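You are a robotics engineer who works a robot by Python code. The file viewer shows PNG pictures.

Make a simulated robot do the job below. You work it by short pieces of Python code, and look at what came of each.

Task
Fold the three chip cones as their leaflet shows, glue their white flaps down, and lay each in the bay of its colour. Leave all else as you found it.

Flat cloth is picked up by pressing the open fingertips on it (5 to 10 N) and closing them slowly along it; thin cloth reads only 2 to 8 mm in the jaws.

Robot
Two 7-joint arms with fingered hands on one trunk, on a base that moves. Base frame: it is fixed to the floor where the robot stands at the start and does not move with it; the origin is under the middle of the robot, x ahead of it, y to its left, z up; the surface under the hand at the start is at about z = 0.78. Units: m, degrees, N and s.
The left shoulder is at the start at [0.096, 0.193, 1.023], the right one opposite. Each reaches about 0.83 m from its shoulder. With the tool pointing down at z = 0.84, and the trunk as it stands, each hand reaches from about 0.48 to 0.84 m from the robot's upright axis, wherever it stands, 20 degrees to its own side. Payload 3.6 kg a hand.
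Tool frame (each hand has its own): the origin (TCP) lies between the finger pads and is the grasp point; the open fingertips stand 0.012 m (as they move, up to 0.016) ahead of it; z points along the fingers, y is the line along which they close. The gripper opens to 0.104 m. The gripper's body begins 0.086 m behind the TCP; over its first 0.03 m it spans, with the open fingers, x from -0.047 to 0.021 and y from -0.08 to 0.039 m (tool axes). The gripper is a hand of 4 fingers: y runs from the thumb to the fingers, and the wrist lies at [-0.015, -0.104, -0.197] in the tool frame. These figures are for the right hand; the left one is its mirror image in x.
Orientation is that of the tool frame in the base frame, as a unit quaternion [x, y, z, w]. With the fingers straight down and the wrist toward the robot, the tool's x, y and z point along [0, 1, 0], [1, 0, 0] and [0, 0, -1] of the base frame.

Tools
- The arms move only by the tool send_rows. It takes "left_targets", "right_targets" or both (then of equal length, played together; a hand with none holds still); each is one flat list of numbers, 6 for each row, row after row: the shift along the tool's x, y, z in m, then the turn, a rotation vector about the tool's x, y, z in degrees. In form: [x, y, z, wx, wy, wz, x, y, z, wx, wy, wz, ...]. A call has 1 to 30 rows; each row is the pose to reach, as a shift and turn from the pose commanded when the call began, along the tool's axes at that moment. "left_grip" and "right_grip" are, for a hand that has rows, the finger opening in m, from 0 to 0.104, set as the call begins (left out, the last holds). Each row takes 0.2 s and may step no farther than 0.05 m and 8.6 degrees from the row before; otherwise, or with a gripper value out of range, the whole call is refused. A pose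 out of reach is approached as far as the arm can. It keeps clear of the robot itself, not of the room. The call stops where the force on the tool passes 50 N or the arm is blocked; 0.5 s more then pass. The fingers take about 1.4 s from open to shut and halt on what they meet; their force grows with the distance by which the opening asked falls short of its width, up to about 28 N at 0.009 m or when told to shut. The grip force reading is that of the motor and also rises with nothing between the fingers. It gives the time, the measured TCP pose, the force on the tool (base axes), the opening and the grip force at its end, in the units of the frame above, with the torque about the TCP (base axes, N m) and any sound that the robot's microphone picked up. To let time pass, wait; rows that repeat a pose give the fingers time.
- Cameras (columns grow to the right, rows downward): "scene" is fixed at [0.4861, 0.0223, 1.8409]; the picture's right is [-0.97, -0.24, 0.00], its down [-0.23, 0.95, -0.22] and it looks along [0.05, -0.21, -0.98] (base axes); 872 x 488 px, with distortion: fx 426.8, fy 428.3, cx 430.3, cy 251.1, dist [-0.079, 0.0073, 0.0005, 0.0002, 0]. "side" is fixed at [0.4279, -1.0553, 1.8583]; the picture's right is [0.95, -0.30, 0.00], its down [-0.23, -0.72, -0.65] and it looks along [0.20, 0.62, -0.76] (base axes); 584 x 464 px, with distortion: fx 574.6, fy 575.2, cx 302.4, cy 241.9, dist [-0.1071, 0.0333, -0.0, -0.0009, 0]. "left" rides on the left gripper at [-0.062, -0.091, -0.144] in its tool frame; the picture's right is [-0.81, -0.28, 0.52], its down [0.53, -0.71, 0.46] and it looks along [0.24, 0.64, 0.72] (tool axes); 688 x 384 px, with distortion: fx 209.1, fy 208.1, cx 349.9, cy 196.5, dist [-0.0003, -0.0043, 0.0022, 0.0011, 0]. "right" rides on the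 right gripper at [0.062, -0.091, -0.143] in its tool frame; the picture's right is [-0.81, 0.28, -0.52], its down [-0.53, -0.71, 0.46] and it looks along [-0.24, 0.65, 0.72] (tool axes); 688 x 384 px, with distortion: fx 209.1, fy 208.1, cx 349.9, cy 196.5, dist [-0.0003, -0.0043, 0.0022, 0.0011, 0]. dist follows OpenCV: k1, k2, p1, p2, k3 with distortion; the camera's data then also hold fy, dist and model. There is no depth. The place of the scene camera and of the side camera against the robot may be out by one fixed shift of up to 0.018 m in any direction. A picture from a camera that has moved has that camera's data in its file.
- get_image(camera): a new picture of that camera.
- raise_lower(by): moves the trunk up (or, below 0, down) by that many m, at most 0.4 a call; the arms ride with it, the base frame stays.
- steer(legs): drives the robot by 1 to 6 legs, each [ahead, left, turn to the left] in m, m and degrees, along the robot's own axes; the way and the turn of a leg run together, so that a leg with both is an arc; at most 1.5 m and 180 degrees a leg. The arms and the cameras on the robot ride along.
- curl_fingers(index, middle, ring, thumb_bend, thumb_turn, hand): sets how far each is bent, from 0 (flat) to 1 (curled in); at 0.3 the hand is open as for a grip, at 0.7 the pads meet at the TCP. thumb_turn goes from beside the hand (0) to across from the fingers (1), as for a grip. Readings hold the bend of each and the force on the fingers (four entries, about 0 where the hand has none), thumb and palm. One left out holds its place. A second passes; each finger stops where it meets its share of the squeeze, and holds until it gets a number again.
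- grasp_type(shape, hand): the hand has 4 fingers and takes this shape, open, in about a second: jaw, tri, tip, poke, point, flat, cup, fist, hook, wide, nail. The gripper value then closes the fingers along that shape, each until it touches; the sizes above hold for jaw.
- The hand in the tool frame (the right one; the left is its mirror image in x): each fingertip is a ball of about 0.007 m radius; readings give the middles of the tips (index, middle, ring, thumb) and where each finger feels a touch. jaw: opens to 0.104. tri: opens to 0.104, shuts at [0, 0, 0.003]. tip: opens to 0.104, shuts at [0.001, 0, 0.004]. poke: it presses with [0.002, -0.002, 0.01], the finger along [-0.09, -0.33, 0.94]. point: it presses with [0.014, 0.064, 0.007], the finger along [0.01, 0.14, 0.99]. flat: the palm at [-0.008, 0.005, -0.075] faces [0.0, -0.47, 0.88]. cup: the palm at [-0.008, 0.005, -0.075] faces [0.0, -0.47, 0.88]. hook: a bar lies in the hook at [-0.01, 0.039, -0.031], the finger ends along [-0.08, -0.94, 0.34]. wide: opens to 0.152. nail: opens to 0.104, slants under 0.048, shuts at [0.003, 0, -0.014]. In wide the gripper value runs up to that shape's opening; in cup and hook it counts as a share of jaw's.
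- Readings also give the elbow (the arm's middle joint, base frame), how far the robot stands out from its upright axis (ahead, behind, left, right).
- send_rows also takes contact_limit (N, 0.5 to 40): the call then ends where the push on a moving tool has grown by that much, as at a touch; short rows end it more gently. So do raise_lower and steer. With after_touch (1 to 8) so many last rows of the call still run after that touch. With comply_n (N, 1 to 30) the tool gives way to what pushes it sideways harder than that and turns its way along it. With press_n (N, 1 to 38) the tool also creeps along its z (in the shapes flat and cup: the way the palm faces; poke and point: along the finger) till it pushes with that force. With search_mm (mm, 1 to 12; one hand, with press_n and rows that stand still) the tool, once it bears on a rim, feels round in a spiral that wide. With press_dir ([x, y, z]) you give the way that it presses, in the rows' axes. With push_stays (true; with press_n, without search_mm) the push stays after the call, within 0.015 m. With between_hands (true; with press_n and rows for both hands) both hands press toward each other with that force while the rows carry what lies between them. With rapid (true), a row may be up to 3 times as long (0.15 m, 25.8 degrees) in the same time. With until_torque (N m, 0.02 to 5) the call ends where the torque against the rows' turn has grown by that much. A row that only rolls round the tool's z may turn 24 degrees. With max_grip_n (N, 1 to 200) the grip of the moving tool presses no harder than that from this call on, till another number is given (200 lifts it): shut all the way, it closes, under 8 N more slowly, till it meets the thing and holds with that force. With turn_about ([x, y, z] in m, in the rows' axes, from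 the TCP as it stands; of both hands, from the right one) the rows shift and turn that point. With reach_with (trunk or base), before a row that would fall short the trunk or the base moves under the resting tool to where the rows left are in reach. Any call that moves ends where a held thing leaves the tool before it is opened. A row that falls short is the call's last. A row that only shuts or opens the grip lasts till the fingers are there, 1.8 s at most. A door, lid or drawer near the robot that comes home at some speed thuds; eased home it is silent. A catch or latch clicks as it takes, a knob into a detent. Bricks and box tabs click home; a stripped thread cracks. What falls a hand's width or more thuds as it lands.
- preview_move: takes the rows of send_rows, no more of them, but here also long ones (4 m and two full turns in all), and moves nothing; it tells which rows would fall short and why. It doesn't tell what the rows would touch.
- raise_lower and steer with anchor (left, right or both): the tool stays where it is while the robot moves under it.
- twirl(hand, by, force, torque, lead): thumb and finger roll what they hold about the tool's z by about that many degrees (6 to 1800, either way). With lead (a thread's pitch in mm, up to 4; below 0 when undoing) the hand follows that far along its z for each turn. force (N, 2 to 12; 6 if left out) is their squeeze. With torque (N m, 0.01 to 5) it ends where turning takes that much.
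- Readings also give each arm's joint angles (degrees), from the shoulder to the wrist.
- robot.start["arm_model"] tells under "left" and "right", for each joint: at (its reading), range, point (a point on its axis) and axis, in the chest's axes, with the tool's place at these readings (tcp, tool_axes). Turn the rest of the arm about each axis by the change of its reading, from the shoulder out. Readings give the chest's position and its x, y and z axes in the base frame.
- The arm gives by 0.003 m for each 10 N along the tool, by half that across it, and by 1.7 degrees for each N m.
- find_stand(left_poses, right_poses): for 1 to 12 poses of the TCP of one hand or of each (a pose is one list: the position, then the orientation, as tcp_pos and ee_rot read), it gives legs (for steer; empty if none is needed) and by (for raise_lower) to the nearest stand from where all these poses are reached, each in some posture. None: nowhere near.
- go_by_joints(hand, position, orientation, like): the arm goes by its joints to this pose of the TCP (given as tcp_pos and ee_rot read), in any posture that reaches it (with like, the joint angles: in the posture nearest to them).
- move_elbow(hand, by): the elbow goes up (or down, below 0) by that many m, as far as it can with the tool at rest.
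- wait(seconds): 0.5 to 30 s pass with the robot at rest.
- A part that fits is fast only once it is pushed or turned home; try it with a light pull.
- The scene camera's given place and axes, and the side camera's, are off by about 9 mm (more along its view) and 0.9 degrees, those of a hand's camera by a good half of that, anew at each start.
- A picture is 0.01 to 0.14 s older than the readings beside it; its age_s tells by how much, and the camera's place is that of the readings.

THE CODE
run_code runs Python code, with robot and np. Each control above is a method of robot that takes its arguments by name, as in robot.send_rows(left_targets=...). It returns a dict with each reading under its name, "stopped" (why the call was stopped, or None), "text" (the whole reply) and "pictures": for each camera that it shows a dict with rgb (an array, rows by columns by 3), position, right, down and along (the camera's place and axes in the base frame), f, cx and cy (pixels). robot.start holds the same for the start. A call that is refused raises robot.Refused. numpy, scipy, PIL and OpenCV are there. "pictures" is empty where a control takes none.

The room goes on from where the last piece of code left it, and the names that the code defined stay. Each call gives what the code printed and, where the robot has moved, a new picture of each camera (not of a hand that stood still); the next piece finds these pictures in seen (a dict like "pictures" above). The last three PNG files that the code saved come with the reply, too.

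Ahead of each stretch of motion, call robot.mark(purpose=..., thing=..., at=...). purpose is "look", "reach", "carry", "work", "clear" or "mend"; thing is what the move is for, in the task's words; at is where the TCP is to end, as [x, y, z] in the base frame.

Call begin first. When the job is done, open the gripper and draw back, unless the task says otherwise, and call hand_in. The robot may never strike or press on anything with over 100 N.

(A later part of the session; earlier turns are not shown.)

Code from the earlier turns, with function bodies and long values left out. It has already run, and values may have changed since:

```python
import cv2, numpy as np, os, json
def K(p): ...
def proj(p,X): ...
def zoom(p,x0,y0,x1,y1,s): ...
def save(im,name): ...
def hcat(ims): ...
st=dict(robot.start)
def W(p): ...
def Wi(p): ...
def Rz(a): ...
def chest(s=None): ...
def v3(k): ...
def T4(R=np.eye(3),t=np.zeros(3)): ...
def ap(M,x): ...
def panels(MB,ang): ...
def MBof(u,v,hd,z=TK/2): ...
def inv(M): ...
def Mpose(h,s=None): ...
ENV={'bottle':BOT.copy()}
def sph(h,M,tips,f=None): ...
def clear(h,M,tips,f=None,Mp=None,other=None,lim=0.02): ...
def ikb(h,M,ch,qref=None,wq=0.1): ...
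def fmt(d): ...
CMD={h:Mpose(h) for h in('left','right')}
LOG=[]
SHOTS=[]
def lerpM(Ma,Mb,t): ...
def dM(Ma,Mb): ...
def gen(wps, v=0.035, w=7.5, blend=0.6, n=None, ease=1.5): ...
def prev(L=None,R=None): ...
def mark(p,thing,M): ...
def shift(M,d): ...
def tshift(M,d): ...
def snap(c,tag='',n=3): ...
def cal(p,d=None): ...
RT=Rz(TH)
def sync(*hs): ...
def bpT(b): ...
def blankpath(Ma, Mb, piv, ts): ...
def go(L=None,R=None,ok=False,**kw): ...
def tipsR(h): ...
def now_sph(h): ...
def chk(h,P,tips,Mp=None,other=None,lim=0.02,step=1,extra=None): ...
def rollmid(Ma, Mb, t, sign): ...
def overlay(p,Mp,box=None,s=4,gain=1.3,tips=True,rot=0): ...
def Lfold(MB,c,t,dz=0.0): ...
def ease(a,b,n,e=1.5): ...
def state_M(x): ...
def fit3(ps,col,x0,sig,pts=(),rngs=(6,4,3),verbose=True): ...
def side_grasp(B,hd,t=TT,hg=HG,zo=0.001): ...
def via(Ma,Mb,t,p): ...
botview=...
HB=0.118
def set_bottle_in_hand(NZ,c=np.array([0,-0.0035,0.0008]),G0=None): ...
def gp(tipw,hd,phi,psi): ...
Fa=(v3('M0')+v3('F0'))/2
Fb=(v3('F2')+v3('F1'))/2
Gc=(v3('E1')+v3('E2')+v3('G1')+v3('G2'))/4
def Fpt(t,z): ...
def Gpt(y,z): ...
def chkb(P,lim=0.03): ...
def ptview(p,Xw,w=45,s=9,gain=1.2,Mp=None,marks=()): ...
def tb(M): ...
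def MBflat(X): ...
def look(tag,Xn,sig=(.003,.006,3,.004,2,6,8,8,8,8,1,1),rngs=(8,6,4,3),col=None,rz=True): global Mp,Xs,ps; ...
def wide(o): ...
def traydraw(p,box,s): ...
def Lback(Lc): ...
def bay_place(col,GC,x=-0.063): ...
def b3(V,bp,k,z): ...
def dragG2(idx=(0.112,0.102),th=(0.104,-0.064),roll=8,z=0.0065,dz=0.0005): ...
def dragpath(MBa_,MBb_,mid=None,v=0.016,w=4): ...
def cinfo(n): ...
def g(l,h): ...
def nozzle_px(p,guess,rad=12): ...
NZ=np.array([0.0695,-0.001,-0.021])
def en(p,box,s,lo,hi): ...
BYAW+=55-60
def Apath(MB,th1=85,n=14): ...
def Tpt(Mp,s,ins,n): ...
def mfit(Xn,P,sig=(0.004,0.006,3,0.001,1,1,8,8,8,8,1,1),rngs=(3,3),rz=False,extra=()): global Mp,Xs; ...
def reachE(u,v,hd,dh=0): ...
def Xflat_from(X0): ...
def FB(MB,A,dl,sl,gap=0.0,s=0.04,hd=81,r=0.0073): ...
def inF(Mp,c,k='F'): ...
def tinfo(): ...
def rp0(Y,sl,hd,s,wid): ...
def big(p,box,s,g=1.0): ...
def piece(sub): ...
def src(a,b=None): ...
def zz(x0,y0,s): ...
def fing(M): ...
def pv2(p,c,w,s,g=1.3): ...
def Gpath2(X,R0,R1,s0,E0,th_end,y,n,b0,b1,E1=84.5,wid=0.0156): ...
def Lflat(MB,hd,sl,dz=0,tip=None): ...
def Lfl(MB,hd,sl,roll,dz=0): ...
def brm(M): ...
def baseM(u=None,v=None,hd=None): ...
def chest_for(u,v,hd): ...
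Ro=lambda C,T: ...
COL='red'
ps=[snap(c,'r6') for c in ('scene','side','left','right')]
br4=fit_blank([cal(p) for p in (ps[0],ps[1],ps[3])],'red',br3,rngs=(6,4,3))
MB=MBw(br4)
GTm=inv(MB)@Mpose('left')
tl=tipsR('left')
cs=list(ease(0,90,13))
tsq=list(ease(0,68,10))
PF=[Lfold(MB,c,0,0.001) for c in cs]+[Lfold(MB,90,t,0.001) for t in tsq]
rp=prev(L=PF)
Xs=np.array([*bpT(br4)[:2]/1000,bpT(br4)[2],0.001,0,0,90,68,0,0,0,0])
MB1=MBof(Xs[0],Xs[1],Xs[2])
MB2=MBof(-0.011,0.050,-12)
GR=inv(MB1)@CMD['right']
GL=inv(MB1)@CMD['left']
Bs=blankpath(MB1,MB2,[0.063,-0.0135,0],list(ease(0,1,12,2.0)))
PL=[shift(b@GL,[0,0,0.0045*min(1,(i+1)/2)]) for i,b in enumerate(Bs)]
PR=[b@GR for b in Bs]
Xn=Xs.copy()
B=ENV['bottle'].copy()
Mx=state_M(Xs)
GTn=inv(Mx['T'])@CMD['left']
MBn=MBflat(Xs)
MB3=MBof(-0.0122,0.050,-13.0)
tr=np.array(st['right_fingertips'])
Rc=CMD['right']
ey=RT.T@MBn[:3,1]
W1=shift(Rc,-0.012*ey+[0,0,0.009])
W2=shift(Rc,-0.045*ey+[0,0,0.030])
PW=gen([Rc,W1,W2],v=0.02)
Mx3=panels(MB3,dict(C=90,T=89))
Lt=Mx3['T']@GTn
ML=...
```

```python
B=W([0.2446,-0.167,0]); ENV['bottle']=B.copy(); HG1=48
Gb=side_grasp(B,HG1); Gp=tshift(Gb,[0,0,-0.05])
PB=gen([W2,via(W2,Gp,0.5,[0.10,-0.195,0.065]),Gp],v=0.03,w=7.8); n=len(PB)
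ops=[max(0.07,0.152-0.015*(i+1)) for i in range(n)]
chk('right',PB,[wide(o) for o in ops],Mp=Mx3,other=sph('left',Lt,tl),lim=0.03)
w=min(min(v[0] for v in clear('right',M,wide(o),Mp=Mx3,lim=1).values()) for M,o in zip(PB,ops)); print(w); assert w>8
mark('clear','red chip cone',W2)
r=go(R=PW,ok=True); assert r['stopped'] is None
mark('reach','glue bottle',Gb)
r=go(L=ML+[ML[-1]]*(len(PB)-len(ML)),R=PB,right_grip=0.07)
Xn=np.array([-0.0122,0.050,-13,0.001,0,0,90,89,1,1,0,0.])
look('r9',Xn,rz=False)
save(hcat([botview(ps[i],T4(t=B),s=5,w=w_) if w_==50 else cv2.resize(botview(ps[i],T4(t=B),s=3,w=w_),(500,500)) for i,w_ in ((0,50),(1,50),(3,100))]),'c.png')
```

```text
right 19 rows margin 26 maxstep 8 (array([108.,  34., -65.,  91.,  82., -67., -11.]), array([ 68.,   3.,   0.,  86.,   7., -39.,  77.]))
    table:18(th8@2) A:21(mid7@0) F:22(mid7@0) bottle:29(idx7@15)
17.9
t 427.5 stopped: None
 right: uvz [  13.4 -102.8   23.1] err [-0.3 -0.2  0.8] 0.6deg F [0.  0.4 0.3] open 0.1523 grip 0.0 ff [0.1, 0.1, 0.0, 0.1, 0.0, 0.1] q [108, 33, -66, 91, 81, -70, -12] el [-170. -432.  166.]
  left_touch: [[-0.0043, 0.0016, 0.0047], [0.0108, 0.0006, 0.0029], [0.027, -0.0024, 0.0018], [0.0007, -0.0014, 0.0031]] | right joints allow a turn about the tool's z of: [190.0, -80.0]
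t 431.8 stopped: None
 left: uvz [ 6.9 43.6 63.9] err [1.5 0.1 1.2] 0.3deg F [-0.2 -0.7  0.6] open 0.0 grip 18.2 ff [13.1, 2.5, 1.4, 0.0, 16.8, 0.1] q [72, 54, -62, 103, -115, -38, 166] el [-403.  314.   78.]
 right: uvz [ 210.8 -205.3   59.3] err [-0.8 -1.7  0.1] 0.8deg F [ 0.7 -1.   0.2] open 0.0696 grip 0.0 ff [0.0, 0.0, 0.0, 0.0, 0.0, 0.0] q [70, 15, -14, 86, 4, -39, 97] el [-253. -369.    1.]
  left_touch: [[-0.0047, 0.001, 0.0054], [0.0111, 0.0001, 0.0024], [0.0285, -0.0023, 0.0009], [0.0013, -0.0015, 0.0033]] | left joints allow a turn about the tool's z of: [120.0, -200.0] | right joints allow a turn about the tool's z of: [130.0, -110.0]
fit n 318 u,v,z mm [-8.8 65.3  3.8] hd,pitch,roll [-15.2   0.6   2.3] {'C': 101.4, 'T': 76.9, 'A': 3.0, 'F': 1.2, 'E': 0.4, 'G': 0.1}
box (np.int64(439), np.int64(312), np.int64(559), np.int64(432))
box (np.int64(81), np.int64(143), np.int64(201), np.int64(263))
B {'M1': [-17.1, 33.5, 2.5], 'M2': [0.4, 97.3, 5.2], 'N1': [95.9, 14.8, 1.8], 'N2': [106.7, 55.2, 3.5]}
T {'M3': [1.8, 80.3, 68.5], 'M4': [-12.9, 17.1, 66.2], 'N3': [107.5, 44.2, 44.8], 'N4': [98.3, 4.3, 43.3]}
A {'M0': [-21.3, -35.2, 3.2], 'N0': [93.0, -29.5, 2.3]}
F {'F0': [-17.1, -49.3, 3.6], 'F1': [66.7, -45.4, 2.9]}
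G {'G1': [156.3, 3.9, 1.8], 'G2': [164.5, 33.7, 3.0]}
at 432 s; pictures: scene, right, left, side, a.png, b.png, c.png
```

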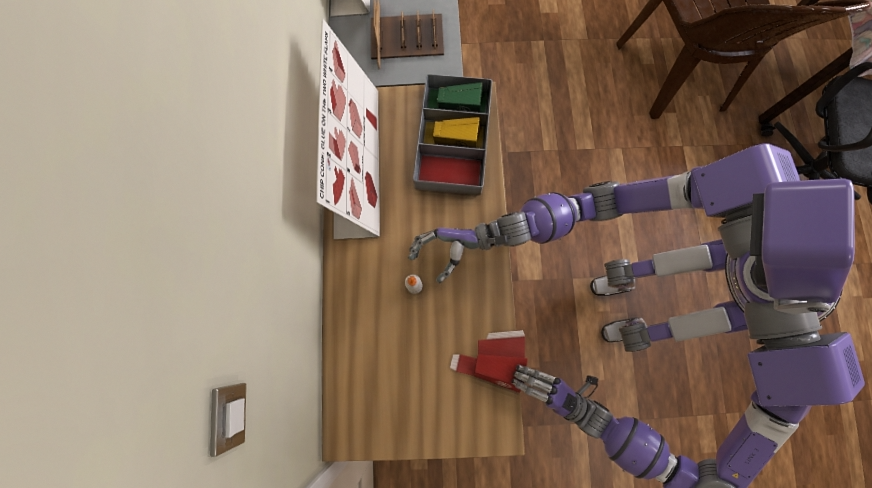

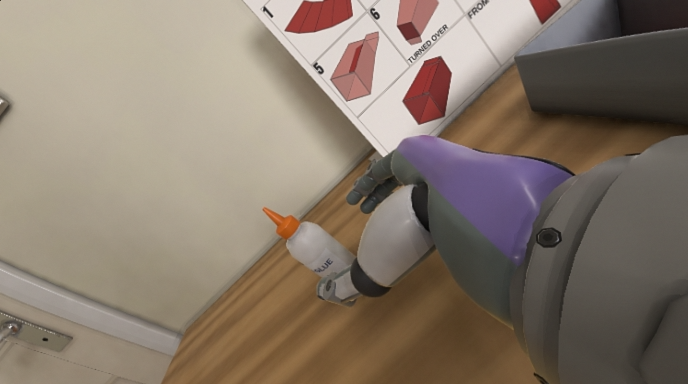

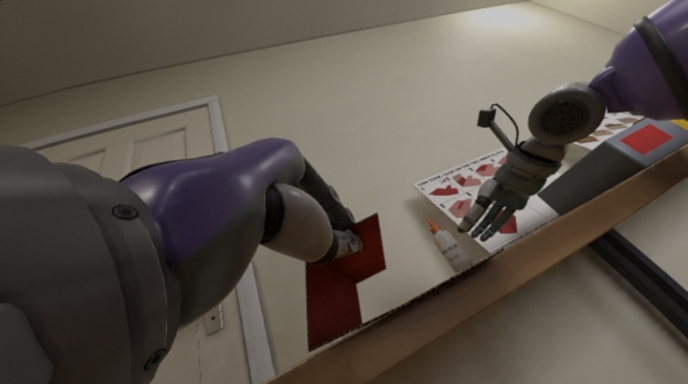

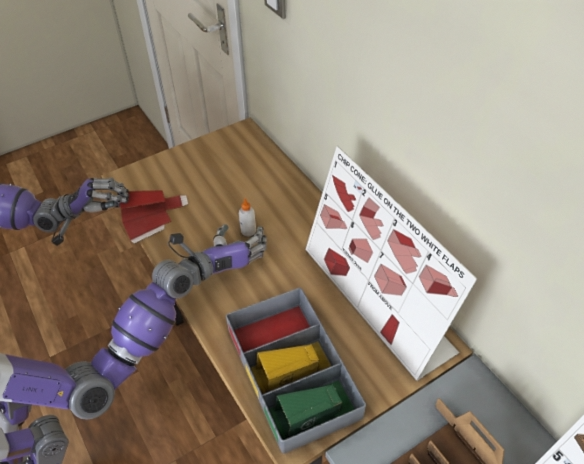

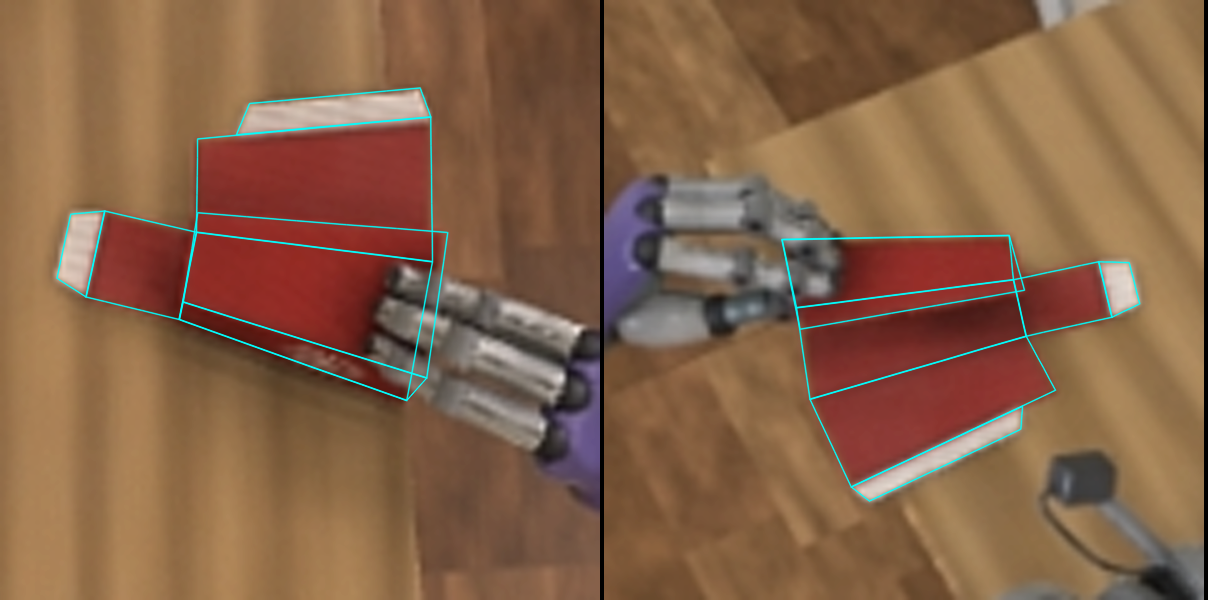

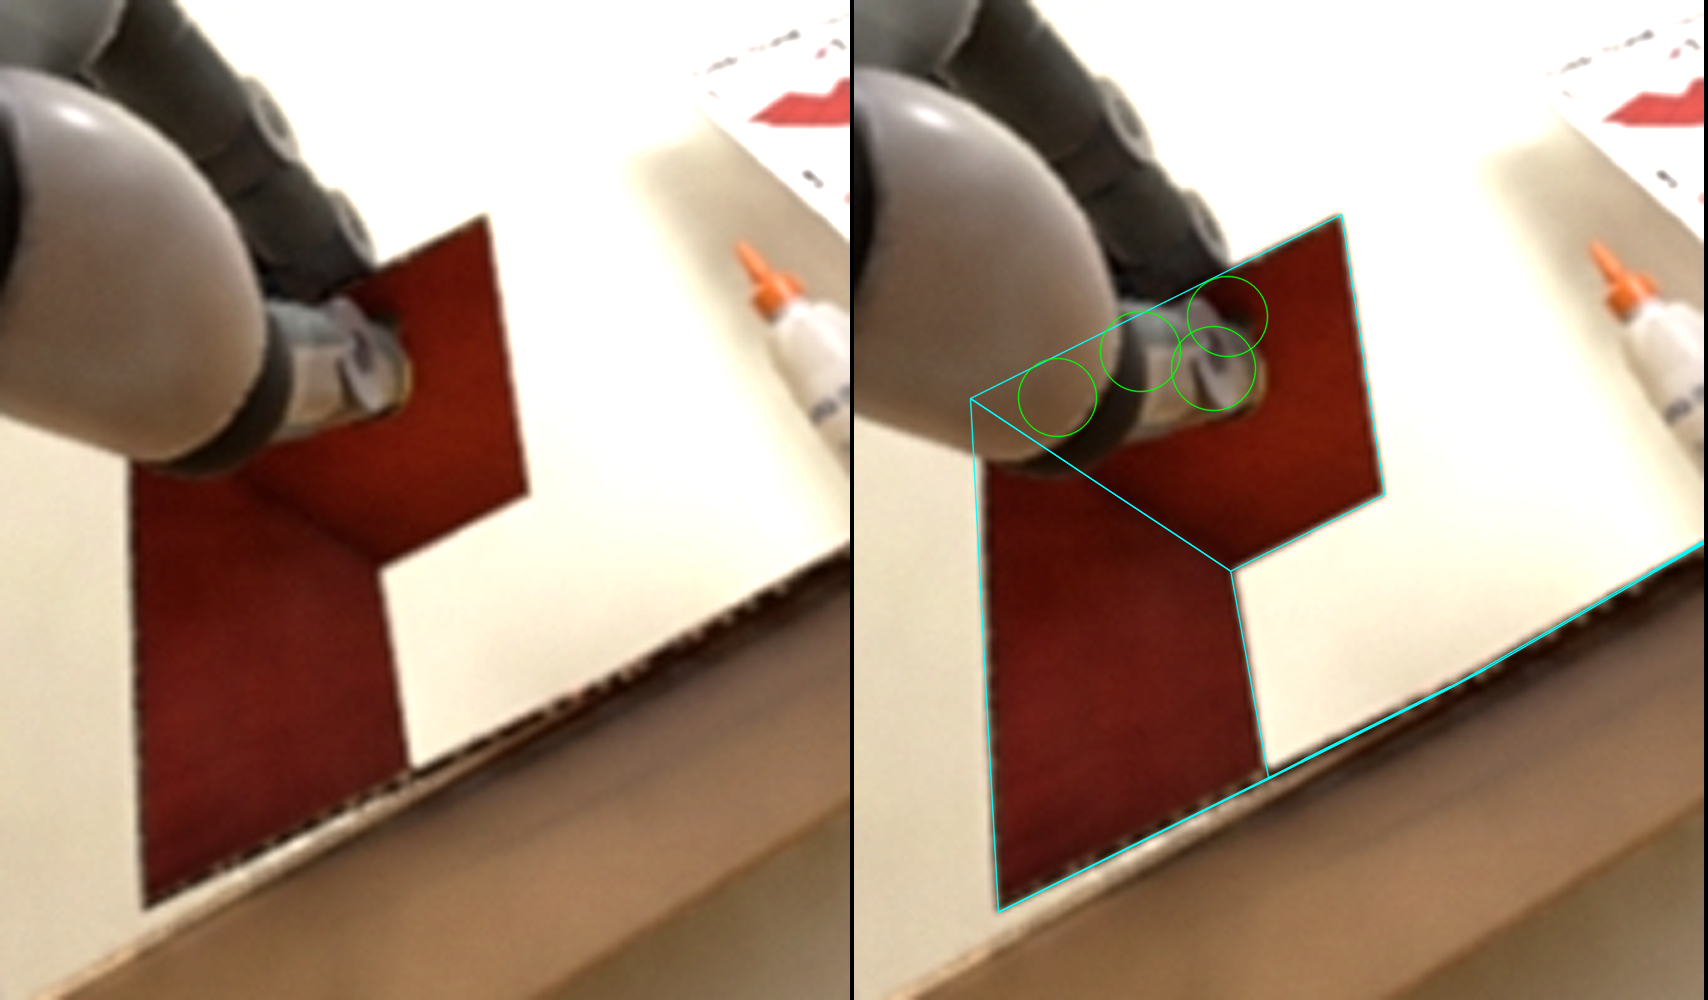

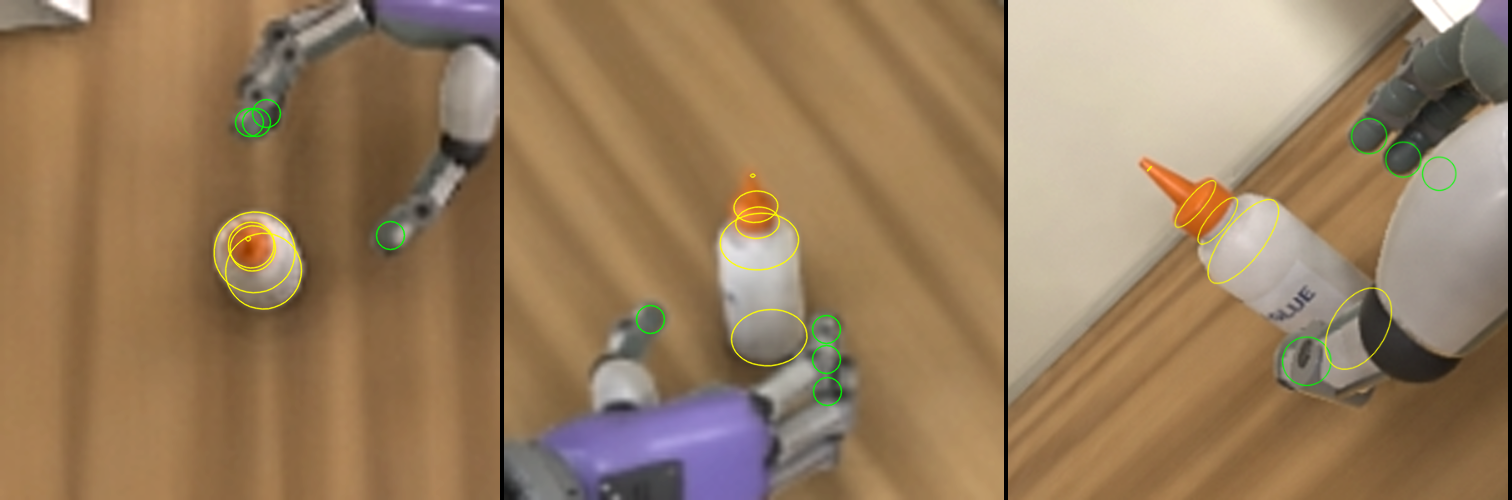

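```python
Mx=state_M(Xs); GTn=inv(Mx['T'])@Mpose('left'); print(GTn.round(4))
a_=Wi(ap(Mx['B'],v3('M2'))); b_=Wi(ap(Mx['B'],v3('N2')))
hd=np.degrees(np.arctan2(*(b_-a_)[[1,0]]))-np.degrees(np.arctan2(*(np.array(v3('N2'))-np.array(v3('M2')))[[1,0]])); o=a_-Rz(hd)@np.array(v3('M2'))
Xq=np.array([o[0],o[1],hd,0.001,0,0,90,89.5,0,0,0,0.]); print(Xq.round(4))
def Lof(C,T,dz): Y=Xq.copy(); Y[6:8]=C,T; return shift(state_M(Y)['T']@GTn,[0,0,dz])
wl=[CMD['left'],Lof(102,77.5,-0.0035),Lof(96,83.5,-0.004),Lof(90,89.5,-0.004)]; print([tb(m) for m in wl])
PR=gen([CMD['right'],Gb],v=0.016); n=len(PR)
PL=gen(wl,n=n+4); chk('left',PL,tl)
mark('reach','glue bottle',Gb)
r=go(L=PL[:n],R=PR)
r=go(L=PL[n:])
r=go(R=[Gb]*8,right_grip=0.0,max_grip_n=7)
print(np.array(st['right_fingertips']).round(4))
look('r10',Xq,sig=(0.003,0.004,3,0.002,1,2,4,4,3,2,1,1),rngs=(6,4,3),rz=False)
p=ps[3]; ims=[]
for p in (SHOTS[213],ps[3]):
    im=np.clip(zoom(p,265,150,335,230,7),0,255).astype(np.uint8).copy(); uv=np.ravel(proj(cal(p),ap(p['M'],NZ)))
    cv2.drawMarker(im,(int((uv[0]-265+0.5)*7),int((uv[1]-150+0.5)*7)),(0,255,255),cv2.MARKER_CROSS,12); ims.append(im)
save(hcat(ims),'c.png'); print(ap(inv(Mpose('right')),B+[0,0,HB]).round(4),NZ)
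```

```text
[[-0.1433  0.0074  0.9896  0.0409]
 [-0.9854  0.0917 -0.1434  0.1235]
 [-0.0918 -0.9958 -0.0059  0.0006]
 [ 0.      0.      0.      1.    ]]
[ -0.0088   0.0653 -15.1972   0.001    0.       0.      90.      89.5      0.       0.       0.       0.    ]
[array([ 5.4, 43.5, 62.7]), array([ 6.7, 45.5, 57.6]), array([ 8.4, 51.7, 58.1]), array([10.1, 57.9, 58.6])]
left 9 rows margin 5 maxstep 11 (array([  78.,   55.,  -71.,  102., -111.,  -42.,  164.]), array([ 114.,   54., -120.,   98.,  -95.,  -65.,  167.]))
    
t 433.2 stopped: None
 left: uvz [ 9.8 49.7 61.1] err [ 2.  -0.1  3.1] 0.5deg F [-0.7 -0.4  3.3] open 0.0 grip 17.6 ff [12.8, 3.3, 3.5, 0.0, 16.8, 0.0] q [72, 54, -64, 100, -118, -41, 170] el [-403.  315.   80.]
 right: uvz [ 244.7 -167.6   44.1] err [ 0.7  0.1 -2.2] 0.7deg F [ 0.  -0.3 -1.2] open 0.0696 grip 0.0 ff [0.0, 0.0, 0.0, 0.0, 0.1, 0.0] q [76, 9, -16, 72, -1, -32, 99] el [-231. -330.   18.]
  left_touch: [[-0.0048, 0.001, 0.0049], [0.0118, 0.0014, 0.0025], [0.0276, 0.0002, 0.0011], [0.0004, 0.0003, 0.0034]] | left joints allow a turn about the tool's z of: [120.0, -200.0] | right joints allow a turn about the tool's z of: [100.0, -80.0]
t 434.5 stopped: None
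 left: uvz [11.6 58.5 61.4] err [1.5 0.6 2.8] 0.3deg F [ 1.4 -0.8  1.8] open 0.0 grip 18.1 ff [12.4, 3.3, 3.5, 0.0, 16.6, 0.0] q [82, 56, -76, 99, -114, -46, 172] el [-389.  323.  105.]
  left_touch: [[-0.0039, 0.0012, 0.0052], [0.0107, 0.0007, 0.0027], [0.0285, -0.0004, 0.0009], [0.0008, 0.0001, 0.0026]] | left joints allow a turn about the tool's z of: [120.0, -210.0]
t 437.4 stopped: None
 right: uvz [ 244.6 -167.7   44.5] err [ 0.6  0.1 -1.8] 0.8deg F [ 0.5 -0.2  0.5] open 0.0322 grip 6.9 ff [3.4, 2.3, 1.3, 0.0, 7.2, 0.0] q [76, 9, -16, 73, -1, -33, 99] el [-229. -334.   16.]
  left_mean force: [0.3, -0.26, 2.93] | left_touch: [[-0.003, 0.0011, 0.0046], [0.011, 0.0014, 0.0028], [0.0279, 0.0002, 0.0008], [0.0011, 0.0006, 0.0033]] | right_mean force: [-0.06, 0.01, 0.21] | right_touch: [[0.0054, 0.0164, 0.0038], [-0.011, 0.0175, 0.004], [-0.0268, 0.0145, 0.001], [-0.0003, -0.0209, 0.0033]] | right joints allow a turn about the tool's z of: [100.0, -80.0]
[[ 0.0067  0.0226  0.0037]
 [-0.0111  0.0225  0.0046]
 [-0.0283  0.0203  0.    ]
 [ 0.0003 -0.026   0.003 ]]
fit n 272 u,v,z mm [-6.3 68.8  1.3] hd,pitch,roll [-15.8   0.2   0. ] {'C': 91.6, 'T': 89.3, 'A': 1.2, 'F': 0.1, 'E': -0.0, 'G': 0.0}
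box (np.int64(438), np.int64(313), np.int64(558), np.int64(433))
box (np.int64(82), np.int64(142), np.int64(202), np.int64(262))
B {'M1': [-14.9, 37.0, 1.3], 'M2': [3.3, 100.6, 1.3], 'N1': [97.9, 17.0, 1.0], 'N2': [109.1, 57.4, 1.0]}
T {'M3': [8.9, 96.4, 66.6], 'M4': [-9.2, 34.0, 64.1], 'N3': [112.6, 54.7, 43.5], 'N4': [101.4, 15.3, 41.9]}
A {'M0': [-19.9, -31.7, 2.6], 'N0': [94.4, -27.2, 1.8]}
F {'F0': [-15.8, -45.8, 2.9], 'F1': [68.0, -42.8, 2.3]}
G {'G1': [158.2, 5.6, 0.8], 'G2': [166.6, 35.3, 0.8]}
[ 0.0709 -0.     -0.0194] [ 0.0695 -0.001  -0.021 ]
at 437 s; pictures: scene, right, left, side, a.png, b.png, c.png
```

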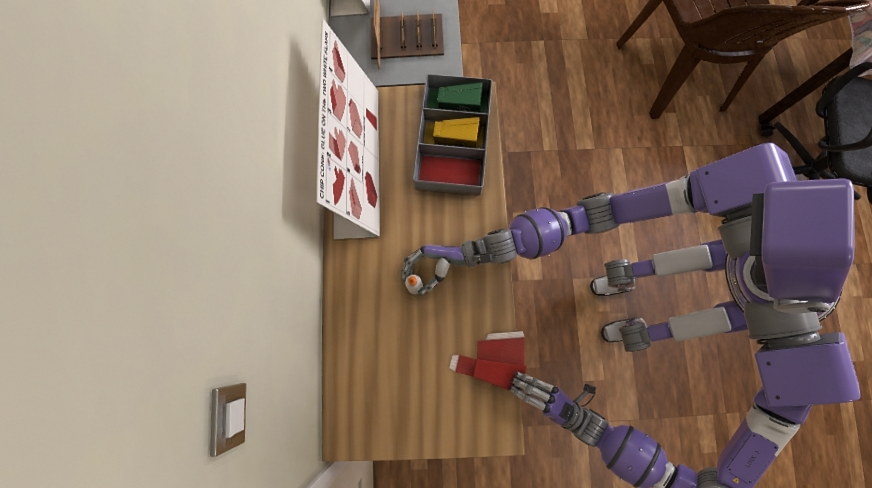

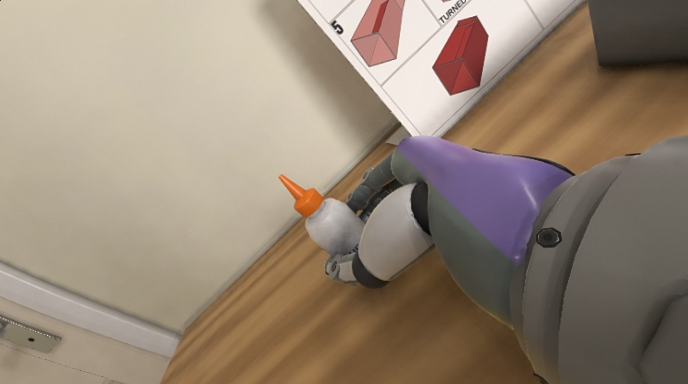

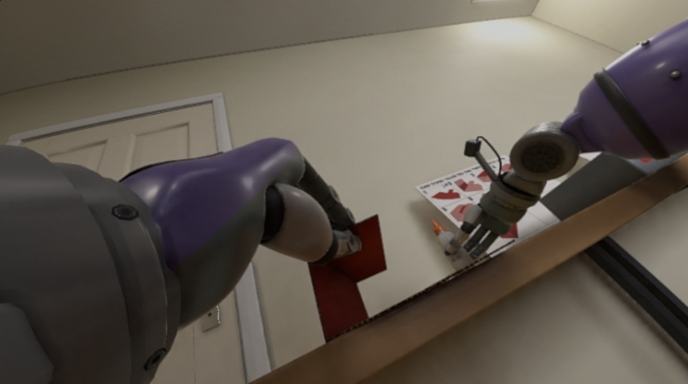

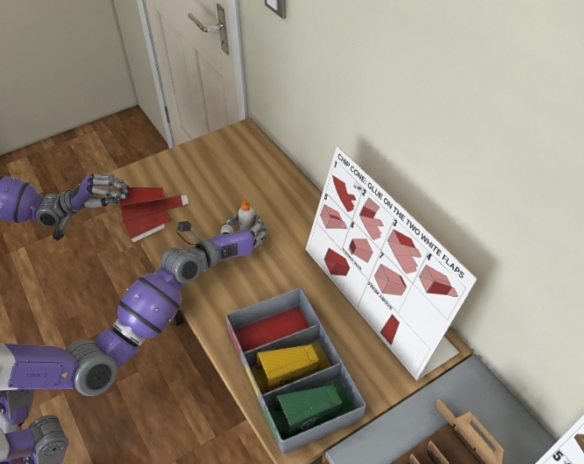

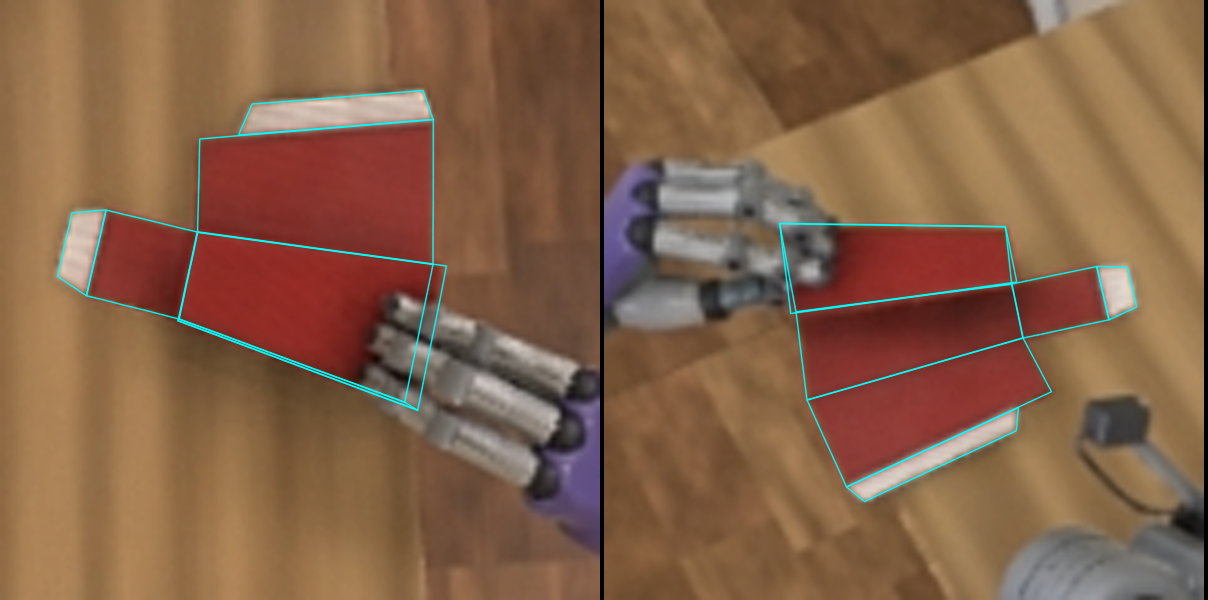

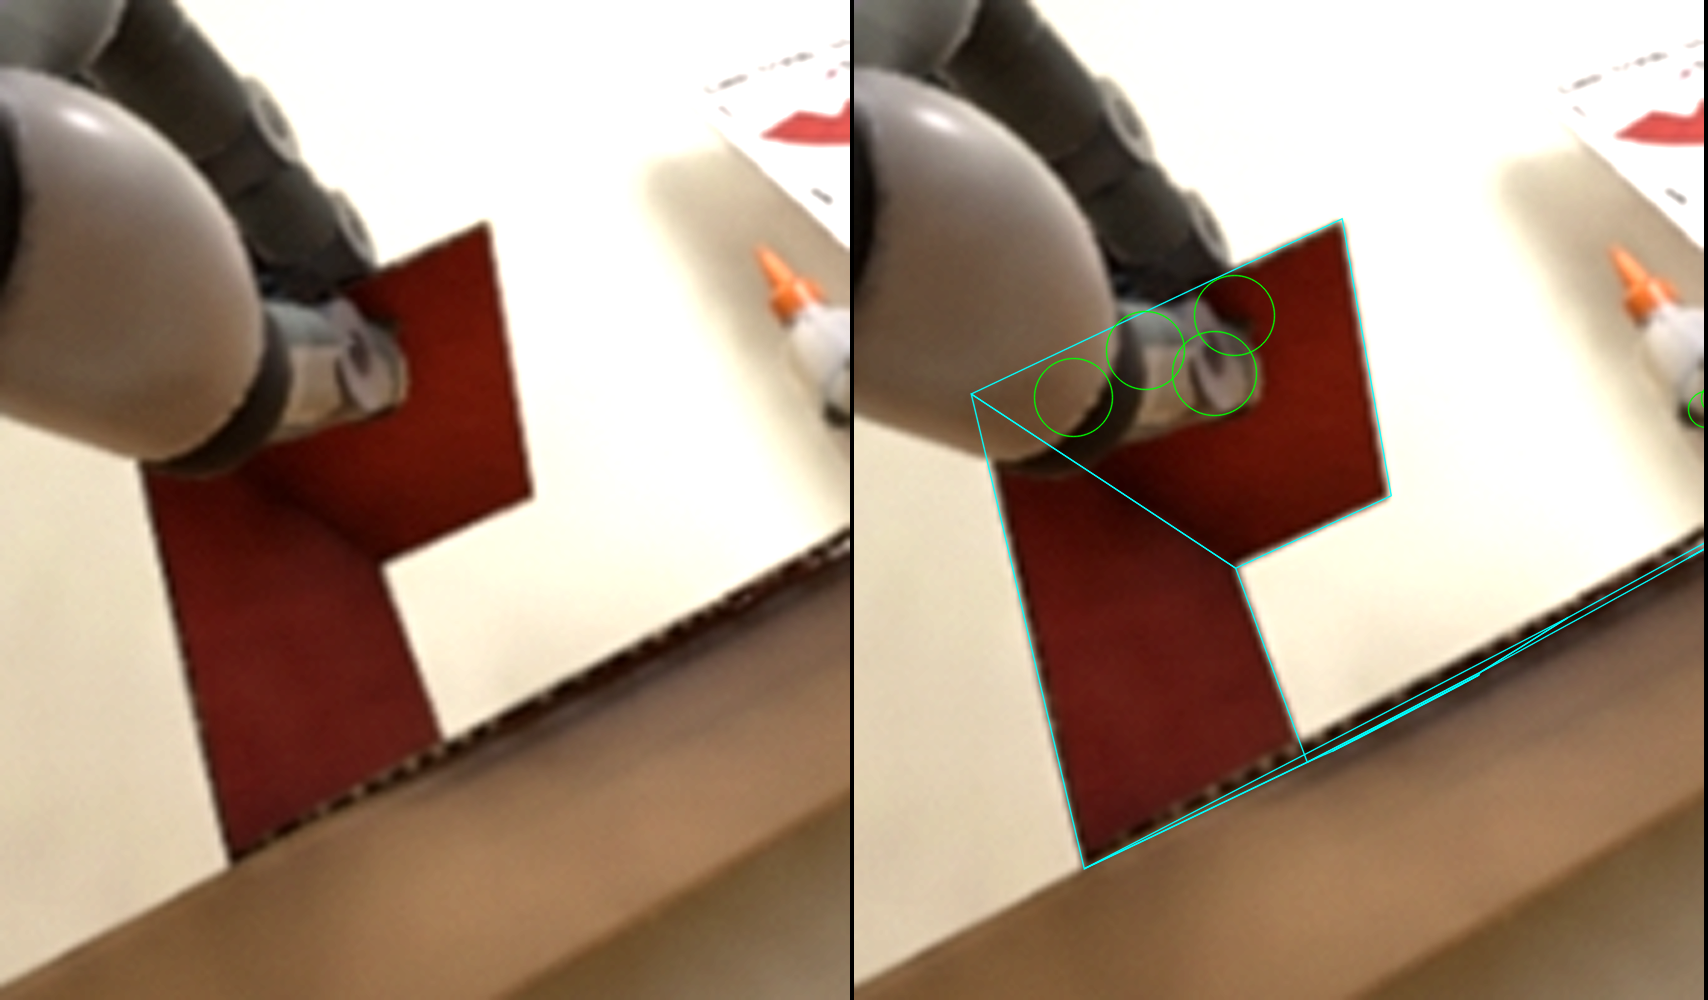

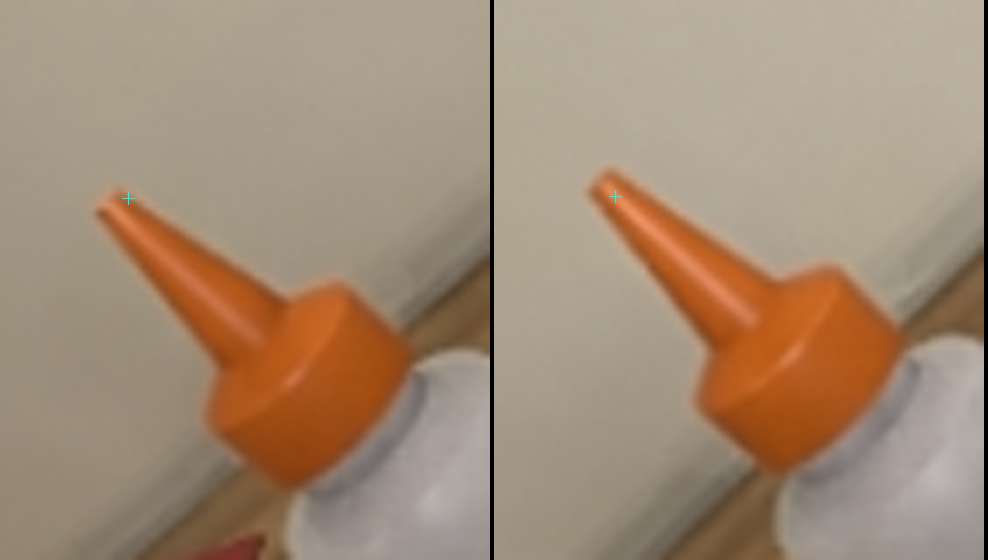

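```python
NZ_g=NZ.copy(); NZ=np.array([0.0709,0.0008,-0.0222]); GBr=set_bottle_in_hand(NZ,c=np.array([0,-0.0020,0.002]))
Xr10=Xs.copy(); Mx=state_M(Xs); oL=now_sph('left'); tr=np.array(st['right_fingertips']); tl=tipsR('left')
ENV_b=ENV['bottle']; ENV['bottle']=np.array([5.,5.,0.78])
F0=gp(Fpt(0.15,0.012),44,20,10); G1=shift(Gb,[0,0,0.025])
for sign in (-1,):
    Ra,Rb=rollmid(G1,F0,0.33,sign),rollmid(G1,F0,0.72,sign)
    PG=gen([Gb,G1,T4(Ra,W([0.175,-0.15,0.10])),T4(Rb,W([0.075,-0.085,0.115])),shift(F0,[0,0,0.012]),F0],v=0.03,w=8.3)
    print(sign,len(PG)); chk('right',PG,tr,Mp=Mx,other=oL,lim=0.03); chkb(PG)
    print([(Wi(ap(m,NZ))*1e3).round(0).tolist() for m in PG[::2]])
tt=ease(0,1,16,1.0)
Fl=[gp(Fpt(0.15+0.73*t,0.002),44,20-3*t,10+6*t) for t in tt]
chk('right',Fl,tr,Mp=Mx,other=oL,lim=0.03,step=2); chkb(Fl)
Gl=[gp(Gpt(y,0.003),35,27,16) for y in (-0.0135,0,0.0135)]
chk('right',Gl,tr,Mp=Mx,other=oL,lim=0.03); chkb(Gl); prev(R=PG); print(Gc,Fa,Fb)
```

```text
-1 25
right 25 rows margin 24 maxstep 7 (array([ 76.,   9., -16.,  74.,  -1., -34.,  99.]), array([104.,  36., -88., 119., -13., -46.,  -9.]))
    table:22(ring7@0) T:19(idx4@24)
    bottle table:3(b@0)
[[242.0, -171.0, 130.0], [222.0, -154.0, 150.0], [193.0, -133.0, 152.0], [164.0, -113.0, 147.0], [136.0, -94.0, 138.0], [108.0, -77.0, 125.0], [81.0, -62.0, 109.0], [57.0, -51.0, 92.0], [37.0, -45.0, 75.0], [21.0, -41.0, 58.0], [9.0, -39.0, 42.0], [-1.0, -38.0, 30.0], [-4.0, -38.0, 15.0]]
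right 16 rows margin 26 maxstep 1 (array([105.,  36., -90., 118., -16., -45.,  -5.]), array([102.,  34., -84., 104., -20., -32.,   3.]))
    T:15(idx4@8) other:30(mid4/idx6@2)
    bottle table:19(b@15)
right 3 rows margin 32 maxstep 4 (array([ 125.,   14., -107.,   73.,   -3.,  -26.,   16.]), array([ 123.,    9., -105.,   66.,   -0.,  -25.,   12.]))
    table:29(cam@0) C:14(palm@1) T:14(palm@1) F:29(cam@2)
    bottle table:17(b@0)
preview: every row is in reach
right fingertips at the last pose, as now bent (base frame): [[0.332, 0.001, 0.854], [0.332, 0.003, 0.871], [0.329, 0.002, 0.888], [0.35, -0.043, 0.865]]
[ 0.1676 -0.0005  0.    ] [ 0.0182 -0.1066  0.    ] [ 0.1035 -0.0791  0.    ]
at 437 s; pictures: scene, side
```

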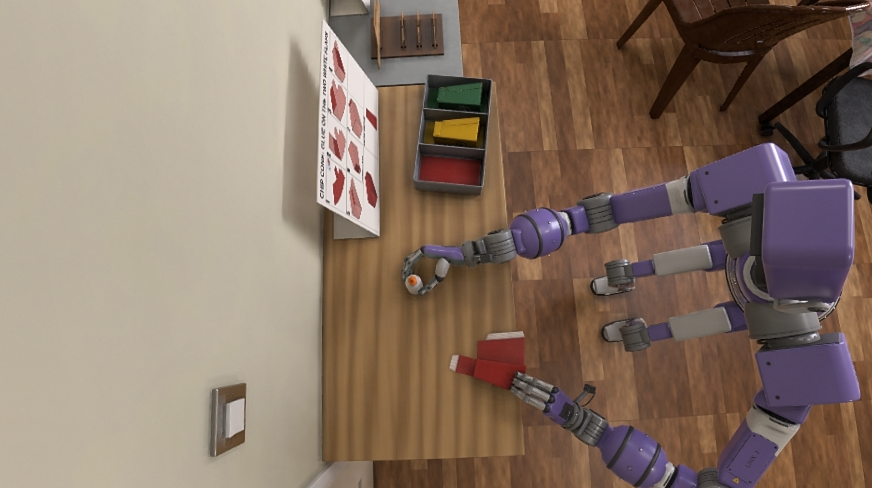

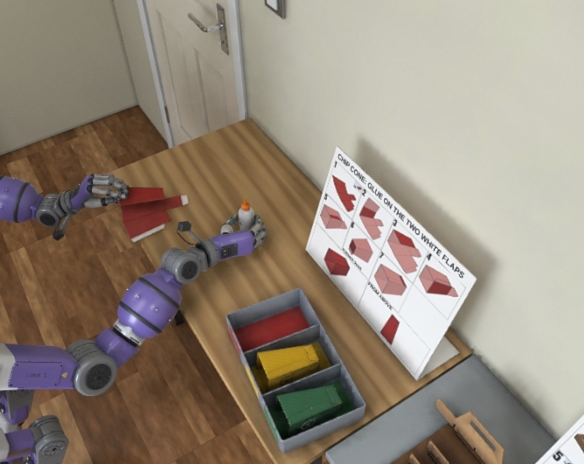

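```python
mark('carry','glue bottle',F0)
r=go(R=PG)
ps=[snap(c,'rF') for c in ('scene','side','left','right')]
Mr=Mpose('right'); nzw=ap(Mr,NZ); print((Wi(nzw)*1e3).round(1),(Wi(Fpt(0.15,0))*1e3).round(1))
def nzview(p,nz,box=(255,140,335,230),s=7,Mp=None):
    im=np.ascontiguousarray(np.clip(zoom(p,*box,s)*1.2,0,255).astype(np.uint8) if Mp is None else overlay(p,Mp,box,s,1.2,tips=False)); uv=np.ravel(proj(cal(p),ap(p['M'],nz)))
    cv2.drawMarker(im,(int((uv[0]-box[0]+0.5)*s),int((uv[1]-box[1]+0.5)*s)),(0,255,0),cv2.MARKER_CROSS,14); return im
save(hcat([nzview(SHOTS[217],NZ_g),nzview(ps[3],NZ),nzview(ps[3],NZ,Mp=Mx)]),'b.png')
save(hcat([ptview(ps[2],nzw,w=40,s=8,Mp=Mx),ptview(ps[3],nzw,w=80,s=4,Mp=Mx)]),'a.png')
```

```text
t 442.7 stopped: None
 right: uvz [ 20.1 -28.9  84.7] err [-0.3 -1.6  0.8] 0.8deg F [ 0.6  0.3 -1.8] open 0.0316 grip 7.0 ff [3.3, 2.2, 1.1, 0.0, 6.7, 0.0] q [110, 36, -94, 119, -14, -47, -3] el [-173. -441.  160.]
  left_touch: [[-0.0047, 0.0016, 0.0051], [0.0112, 0.0014, 0.0024], [0.0289, 0.0003, 0.0011], [0.0014, -0.0004, 0.0027]] | right_touch: [[0.0056, 0.017, 0.0019], [-0.0102, 0.0165, 0.0043], [-0.0263, 0.0145, 0.0007], [0.0, -0.0214, 0.0033]] | right joints allow a turn about the tool's z of: [200.0, -150.0]
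[ -5.  -40.5  15.7] [ -4.4 -38.3   2.7]
box (np.int64(449), np.int64(193), np.int64(529), np.int64(273))
box (np.int64(200), np.int64(95), np.int64(360), np.int64(255))
at 443 s; pictures: scene, right, side, b.png, a.png
```

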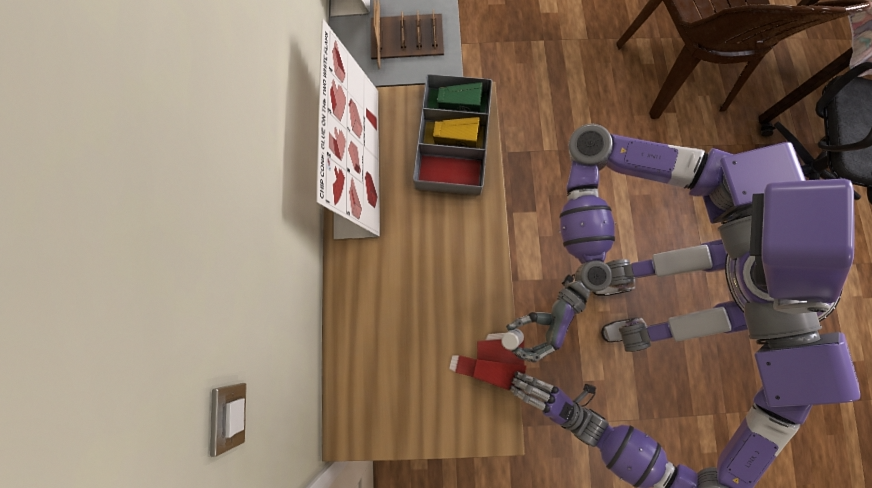

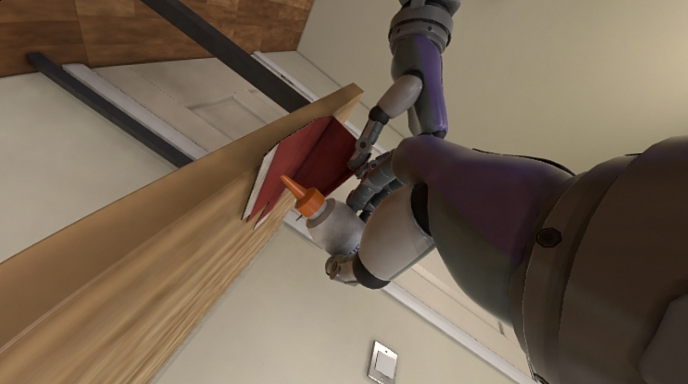

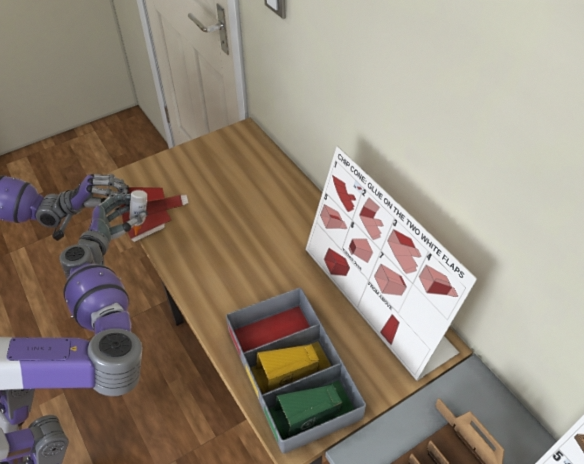

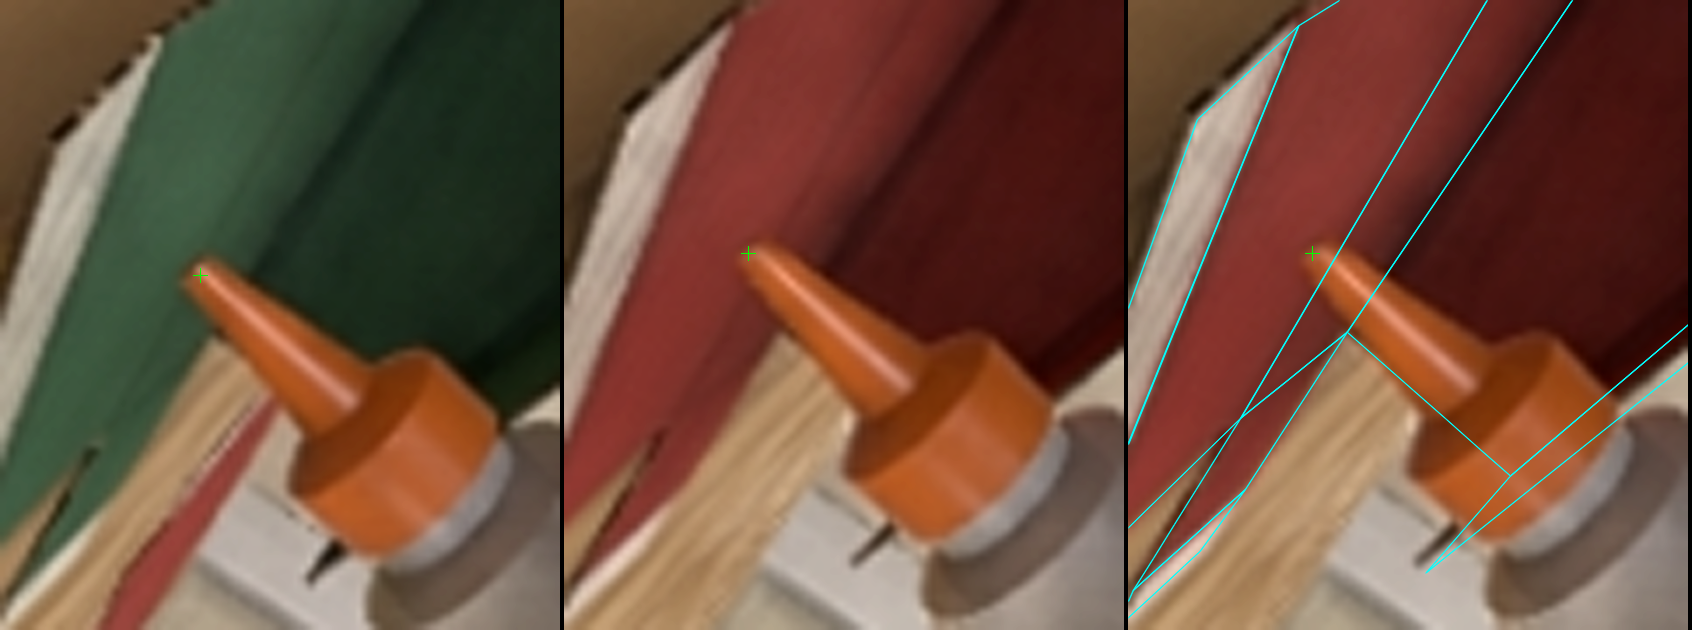

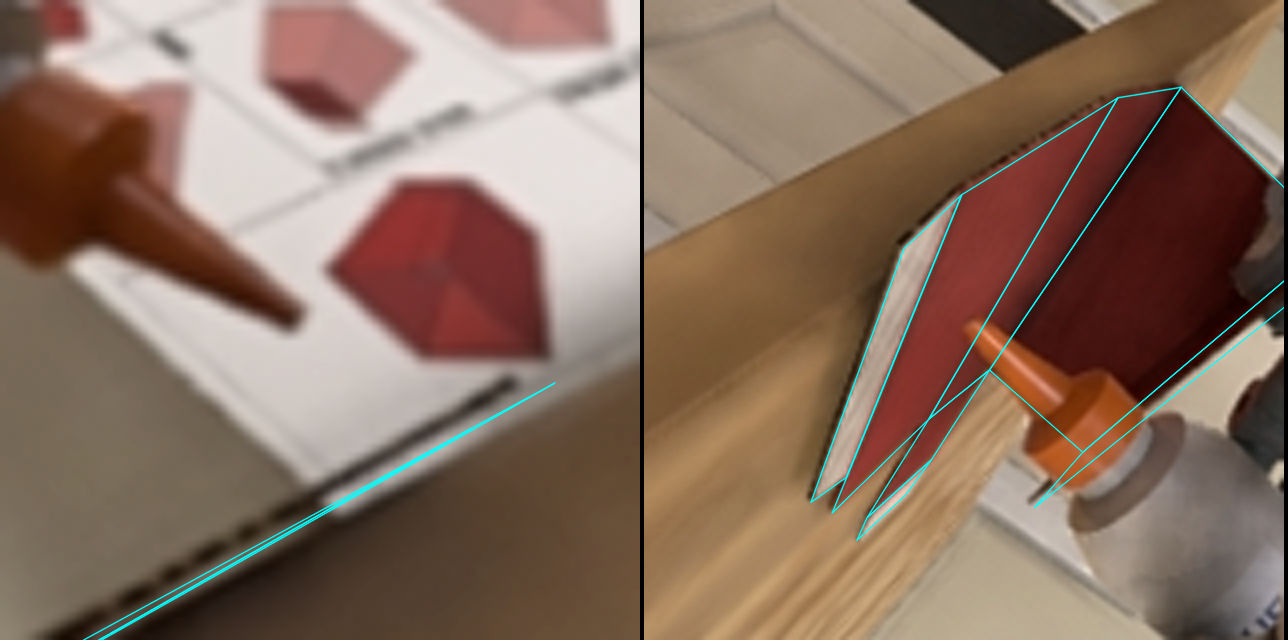

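```python
dv=[0,0.0012,0]
Fl=[shift(gp(Fpt(0.15+0.73*t,0.0016),44,20-3*t,10+6*t),dv) for t in tt]
Fs=shift(gp(Fpt(0.15,0.0016),44,20,10),dv)
P1=gen([CMD['right'],Fs],n=3)+Fl
mark('work','glue on the red cone\'s long white flap',P1[-1])
r=go(R=P1)
ps=[snap(c,'rF2') for c in ('scene','side','left','right')]
Mr=Mpose('right'); nzw=ap(Mr,NZ); print((Wi(nzw)*1e3).round(1),(Wi(Fpt(0.88,0))*1e3).round(1))
Xs=fit3(ps,COL,Xs,(0.002,0.002,2,0.001,1,1,3,3,2,2,1,1),rngs=(5,4,3)); Mx=state_M(Xs)
c_=Fpt(0.5,0)
save(hcat([ptview(ps[i],c_,w=35,s=10) for i in (0,1)]),'a.png')
save(hcat([ptview(ps[3],c_,w=70,s=6,Mp=Mx),ptview(ps[3],c_,w=70,s=6)]),'b.png')
```

```text
t 446.8 stopped: None
 right: uvz [ 88.  -32.3  71.8] err [-0.2 -0.3 -1.1] 0.6deg F [ 0.2  0.  -0.9] open 0.0308 grip 7.1 ff [3.9, 1.6, 0.8, 0.1, 6.6, 0.1] q [105, 34, -88, 104, -22, -32, 6] el [-180. -434.  139.]
  left_touch: [[-0.0047, 0.001, 0.0056], [0.0109, 0.0002, 0.0031], [0.0287, 0.0, 0.0006], [0.0009, -0.0018, 0.0031]] | right_touch: [[0.0047, 0.0173, 0.0032], [-0.0099, 0.0173, 0.0037], [-0.027, 0.0153, 0.0013], [-0.0005, -0.0195, 0.0018]] | right joints allow a turn about the tool's z of: [210.0, -150.0]
[ 60.5 -35.7   2.8] [ 61.  -35.9   2.2]
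fit n 423 u,v,z mm [-4.6 69.4  1.8] hd,pitch,roll [-15.9  -0.7   0.5] {'C': 92.2, 'T': 92.1, 'A': 0.3, 'F': 1.4, 'E': -0.3, 'G': -0.1}
box (np.int64(469), np.int64(300), np.int64(539), np.int64(370))
box (np.int64(113), np.int64(197), np.int64(183), np.int64(267))
box (np.int64(225), np.int64(65), np.int64(365), np.int64(205))
box (np.int64(225), np.int64(65), np.int64(365), np.int64(205))
at 447 s; pictures: scene, right, side, a.png, b.png
```

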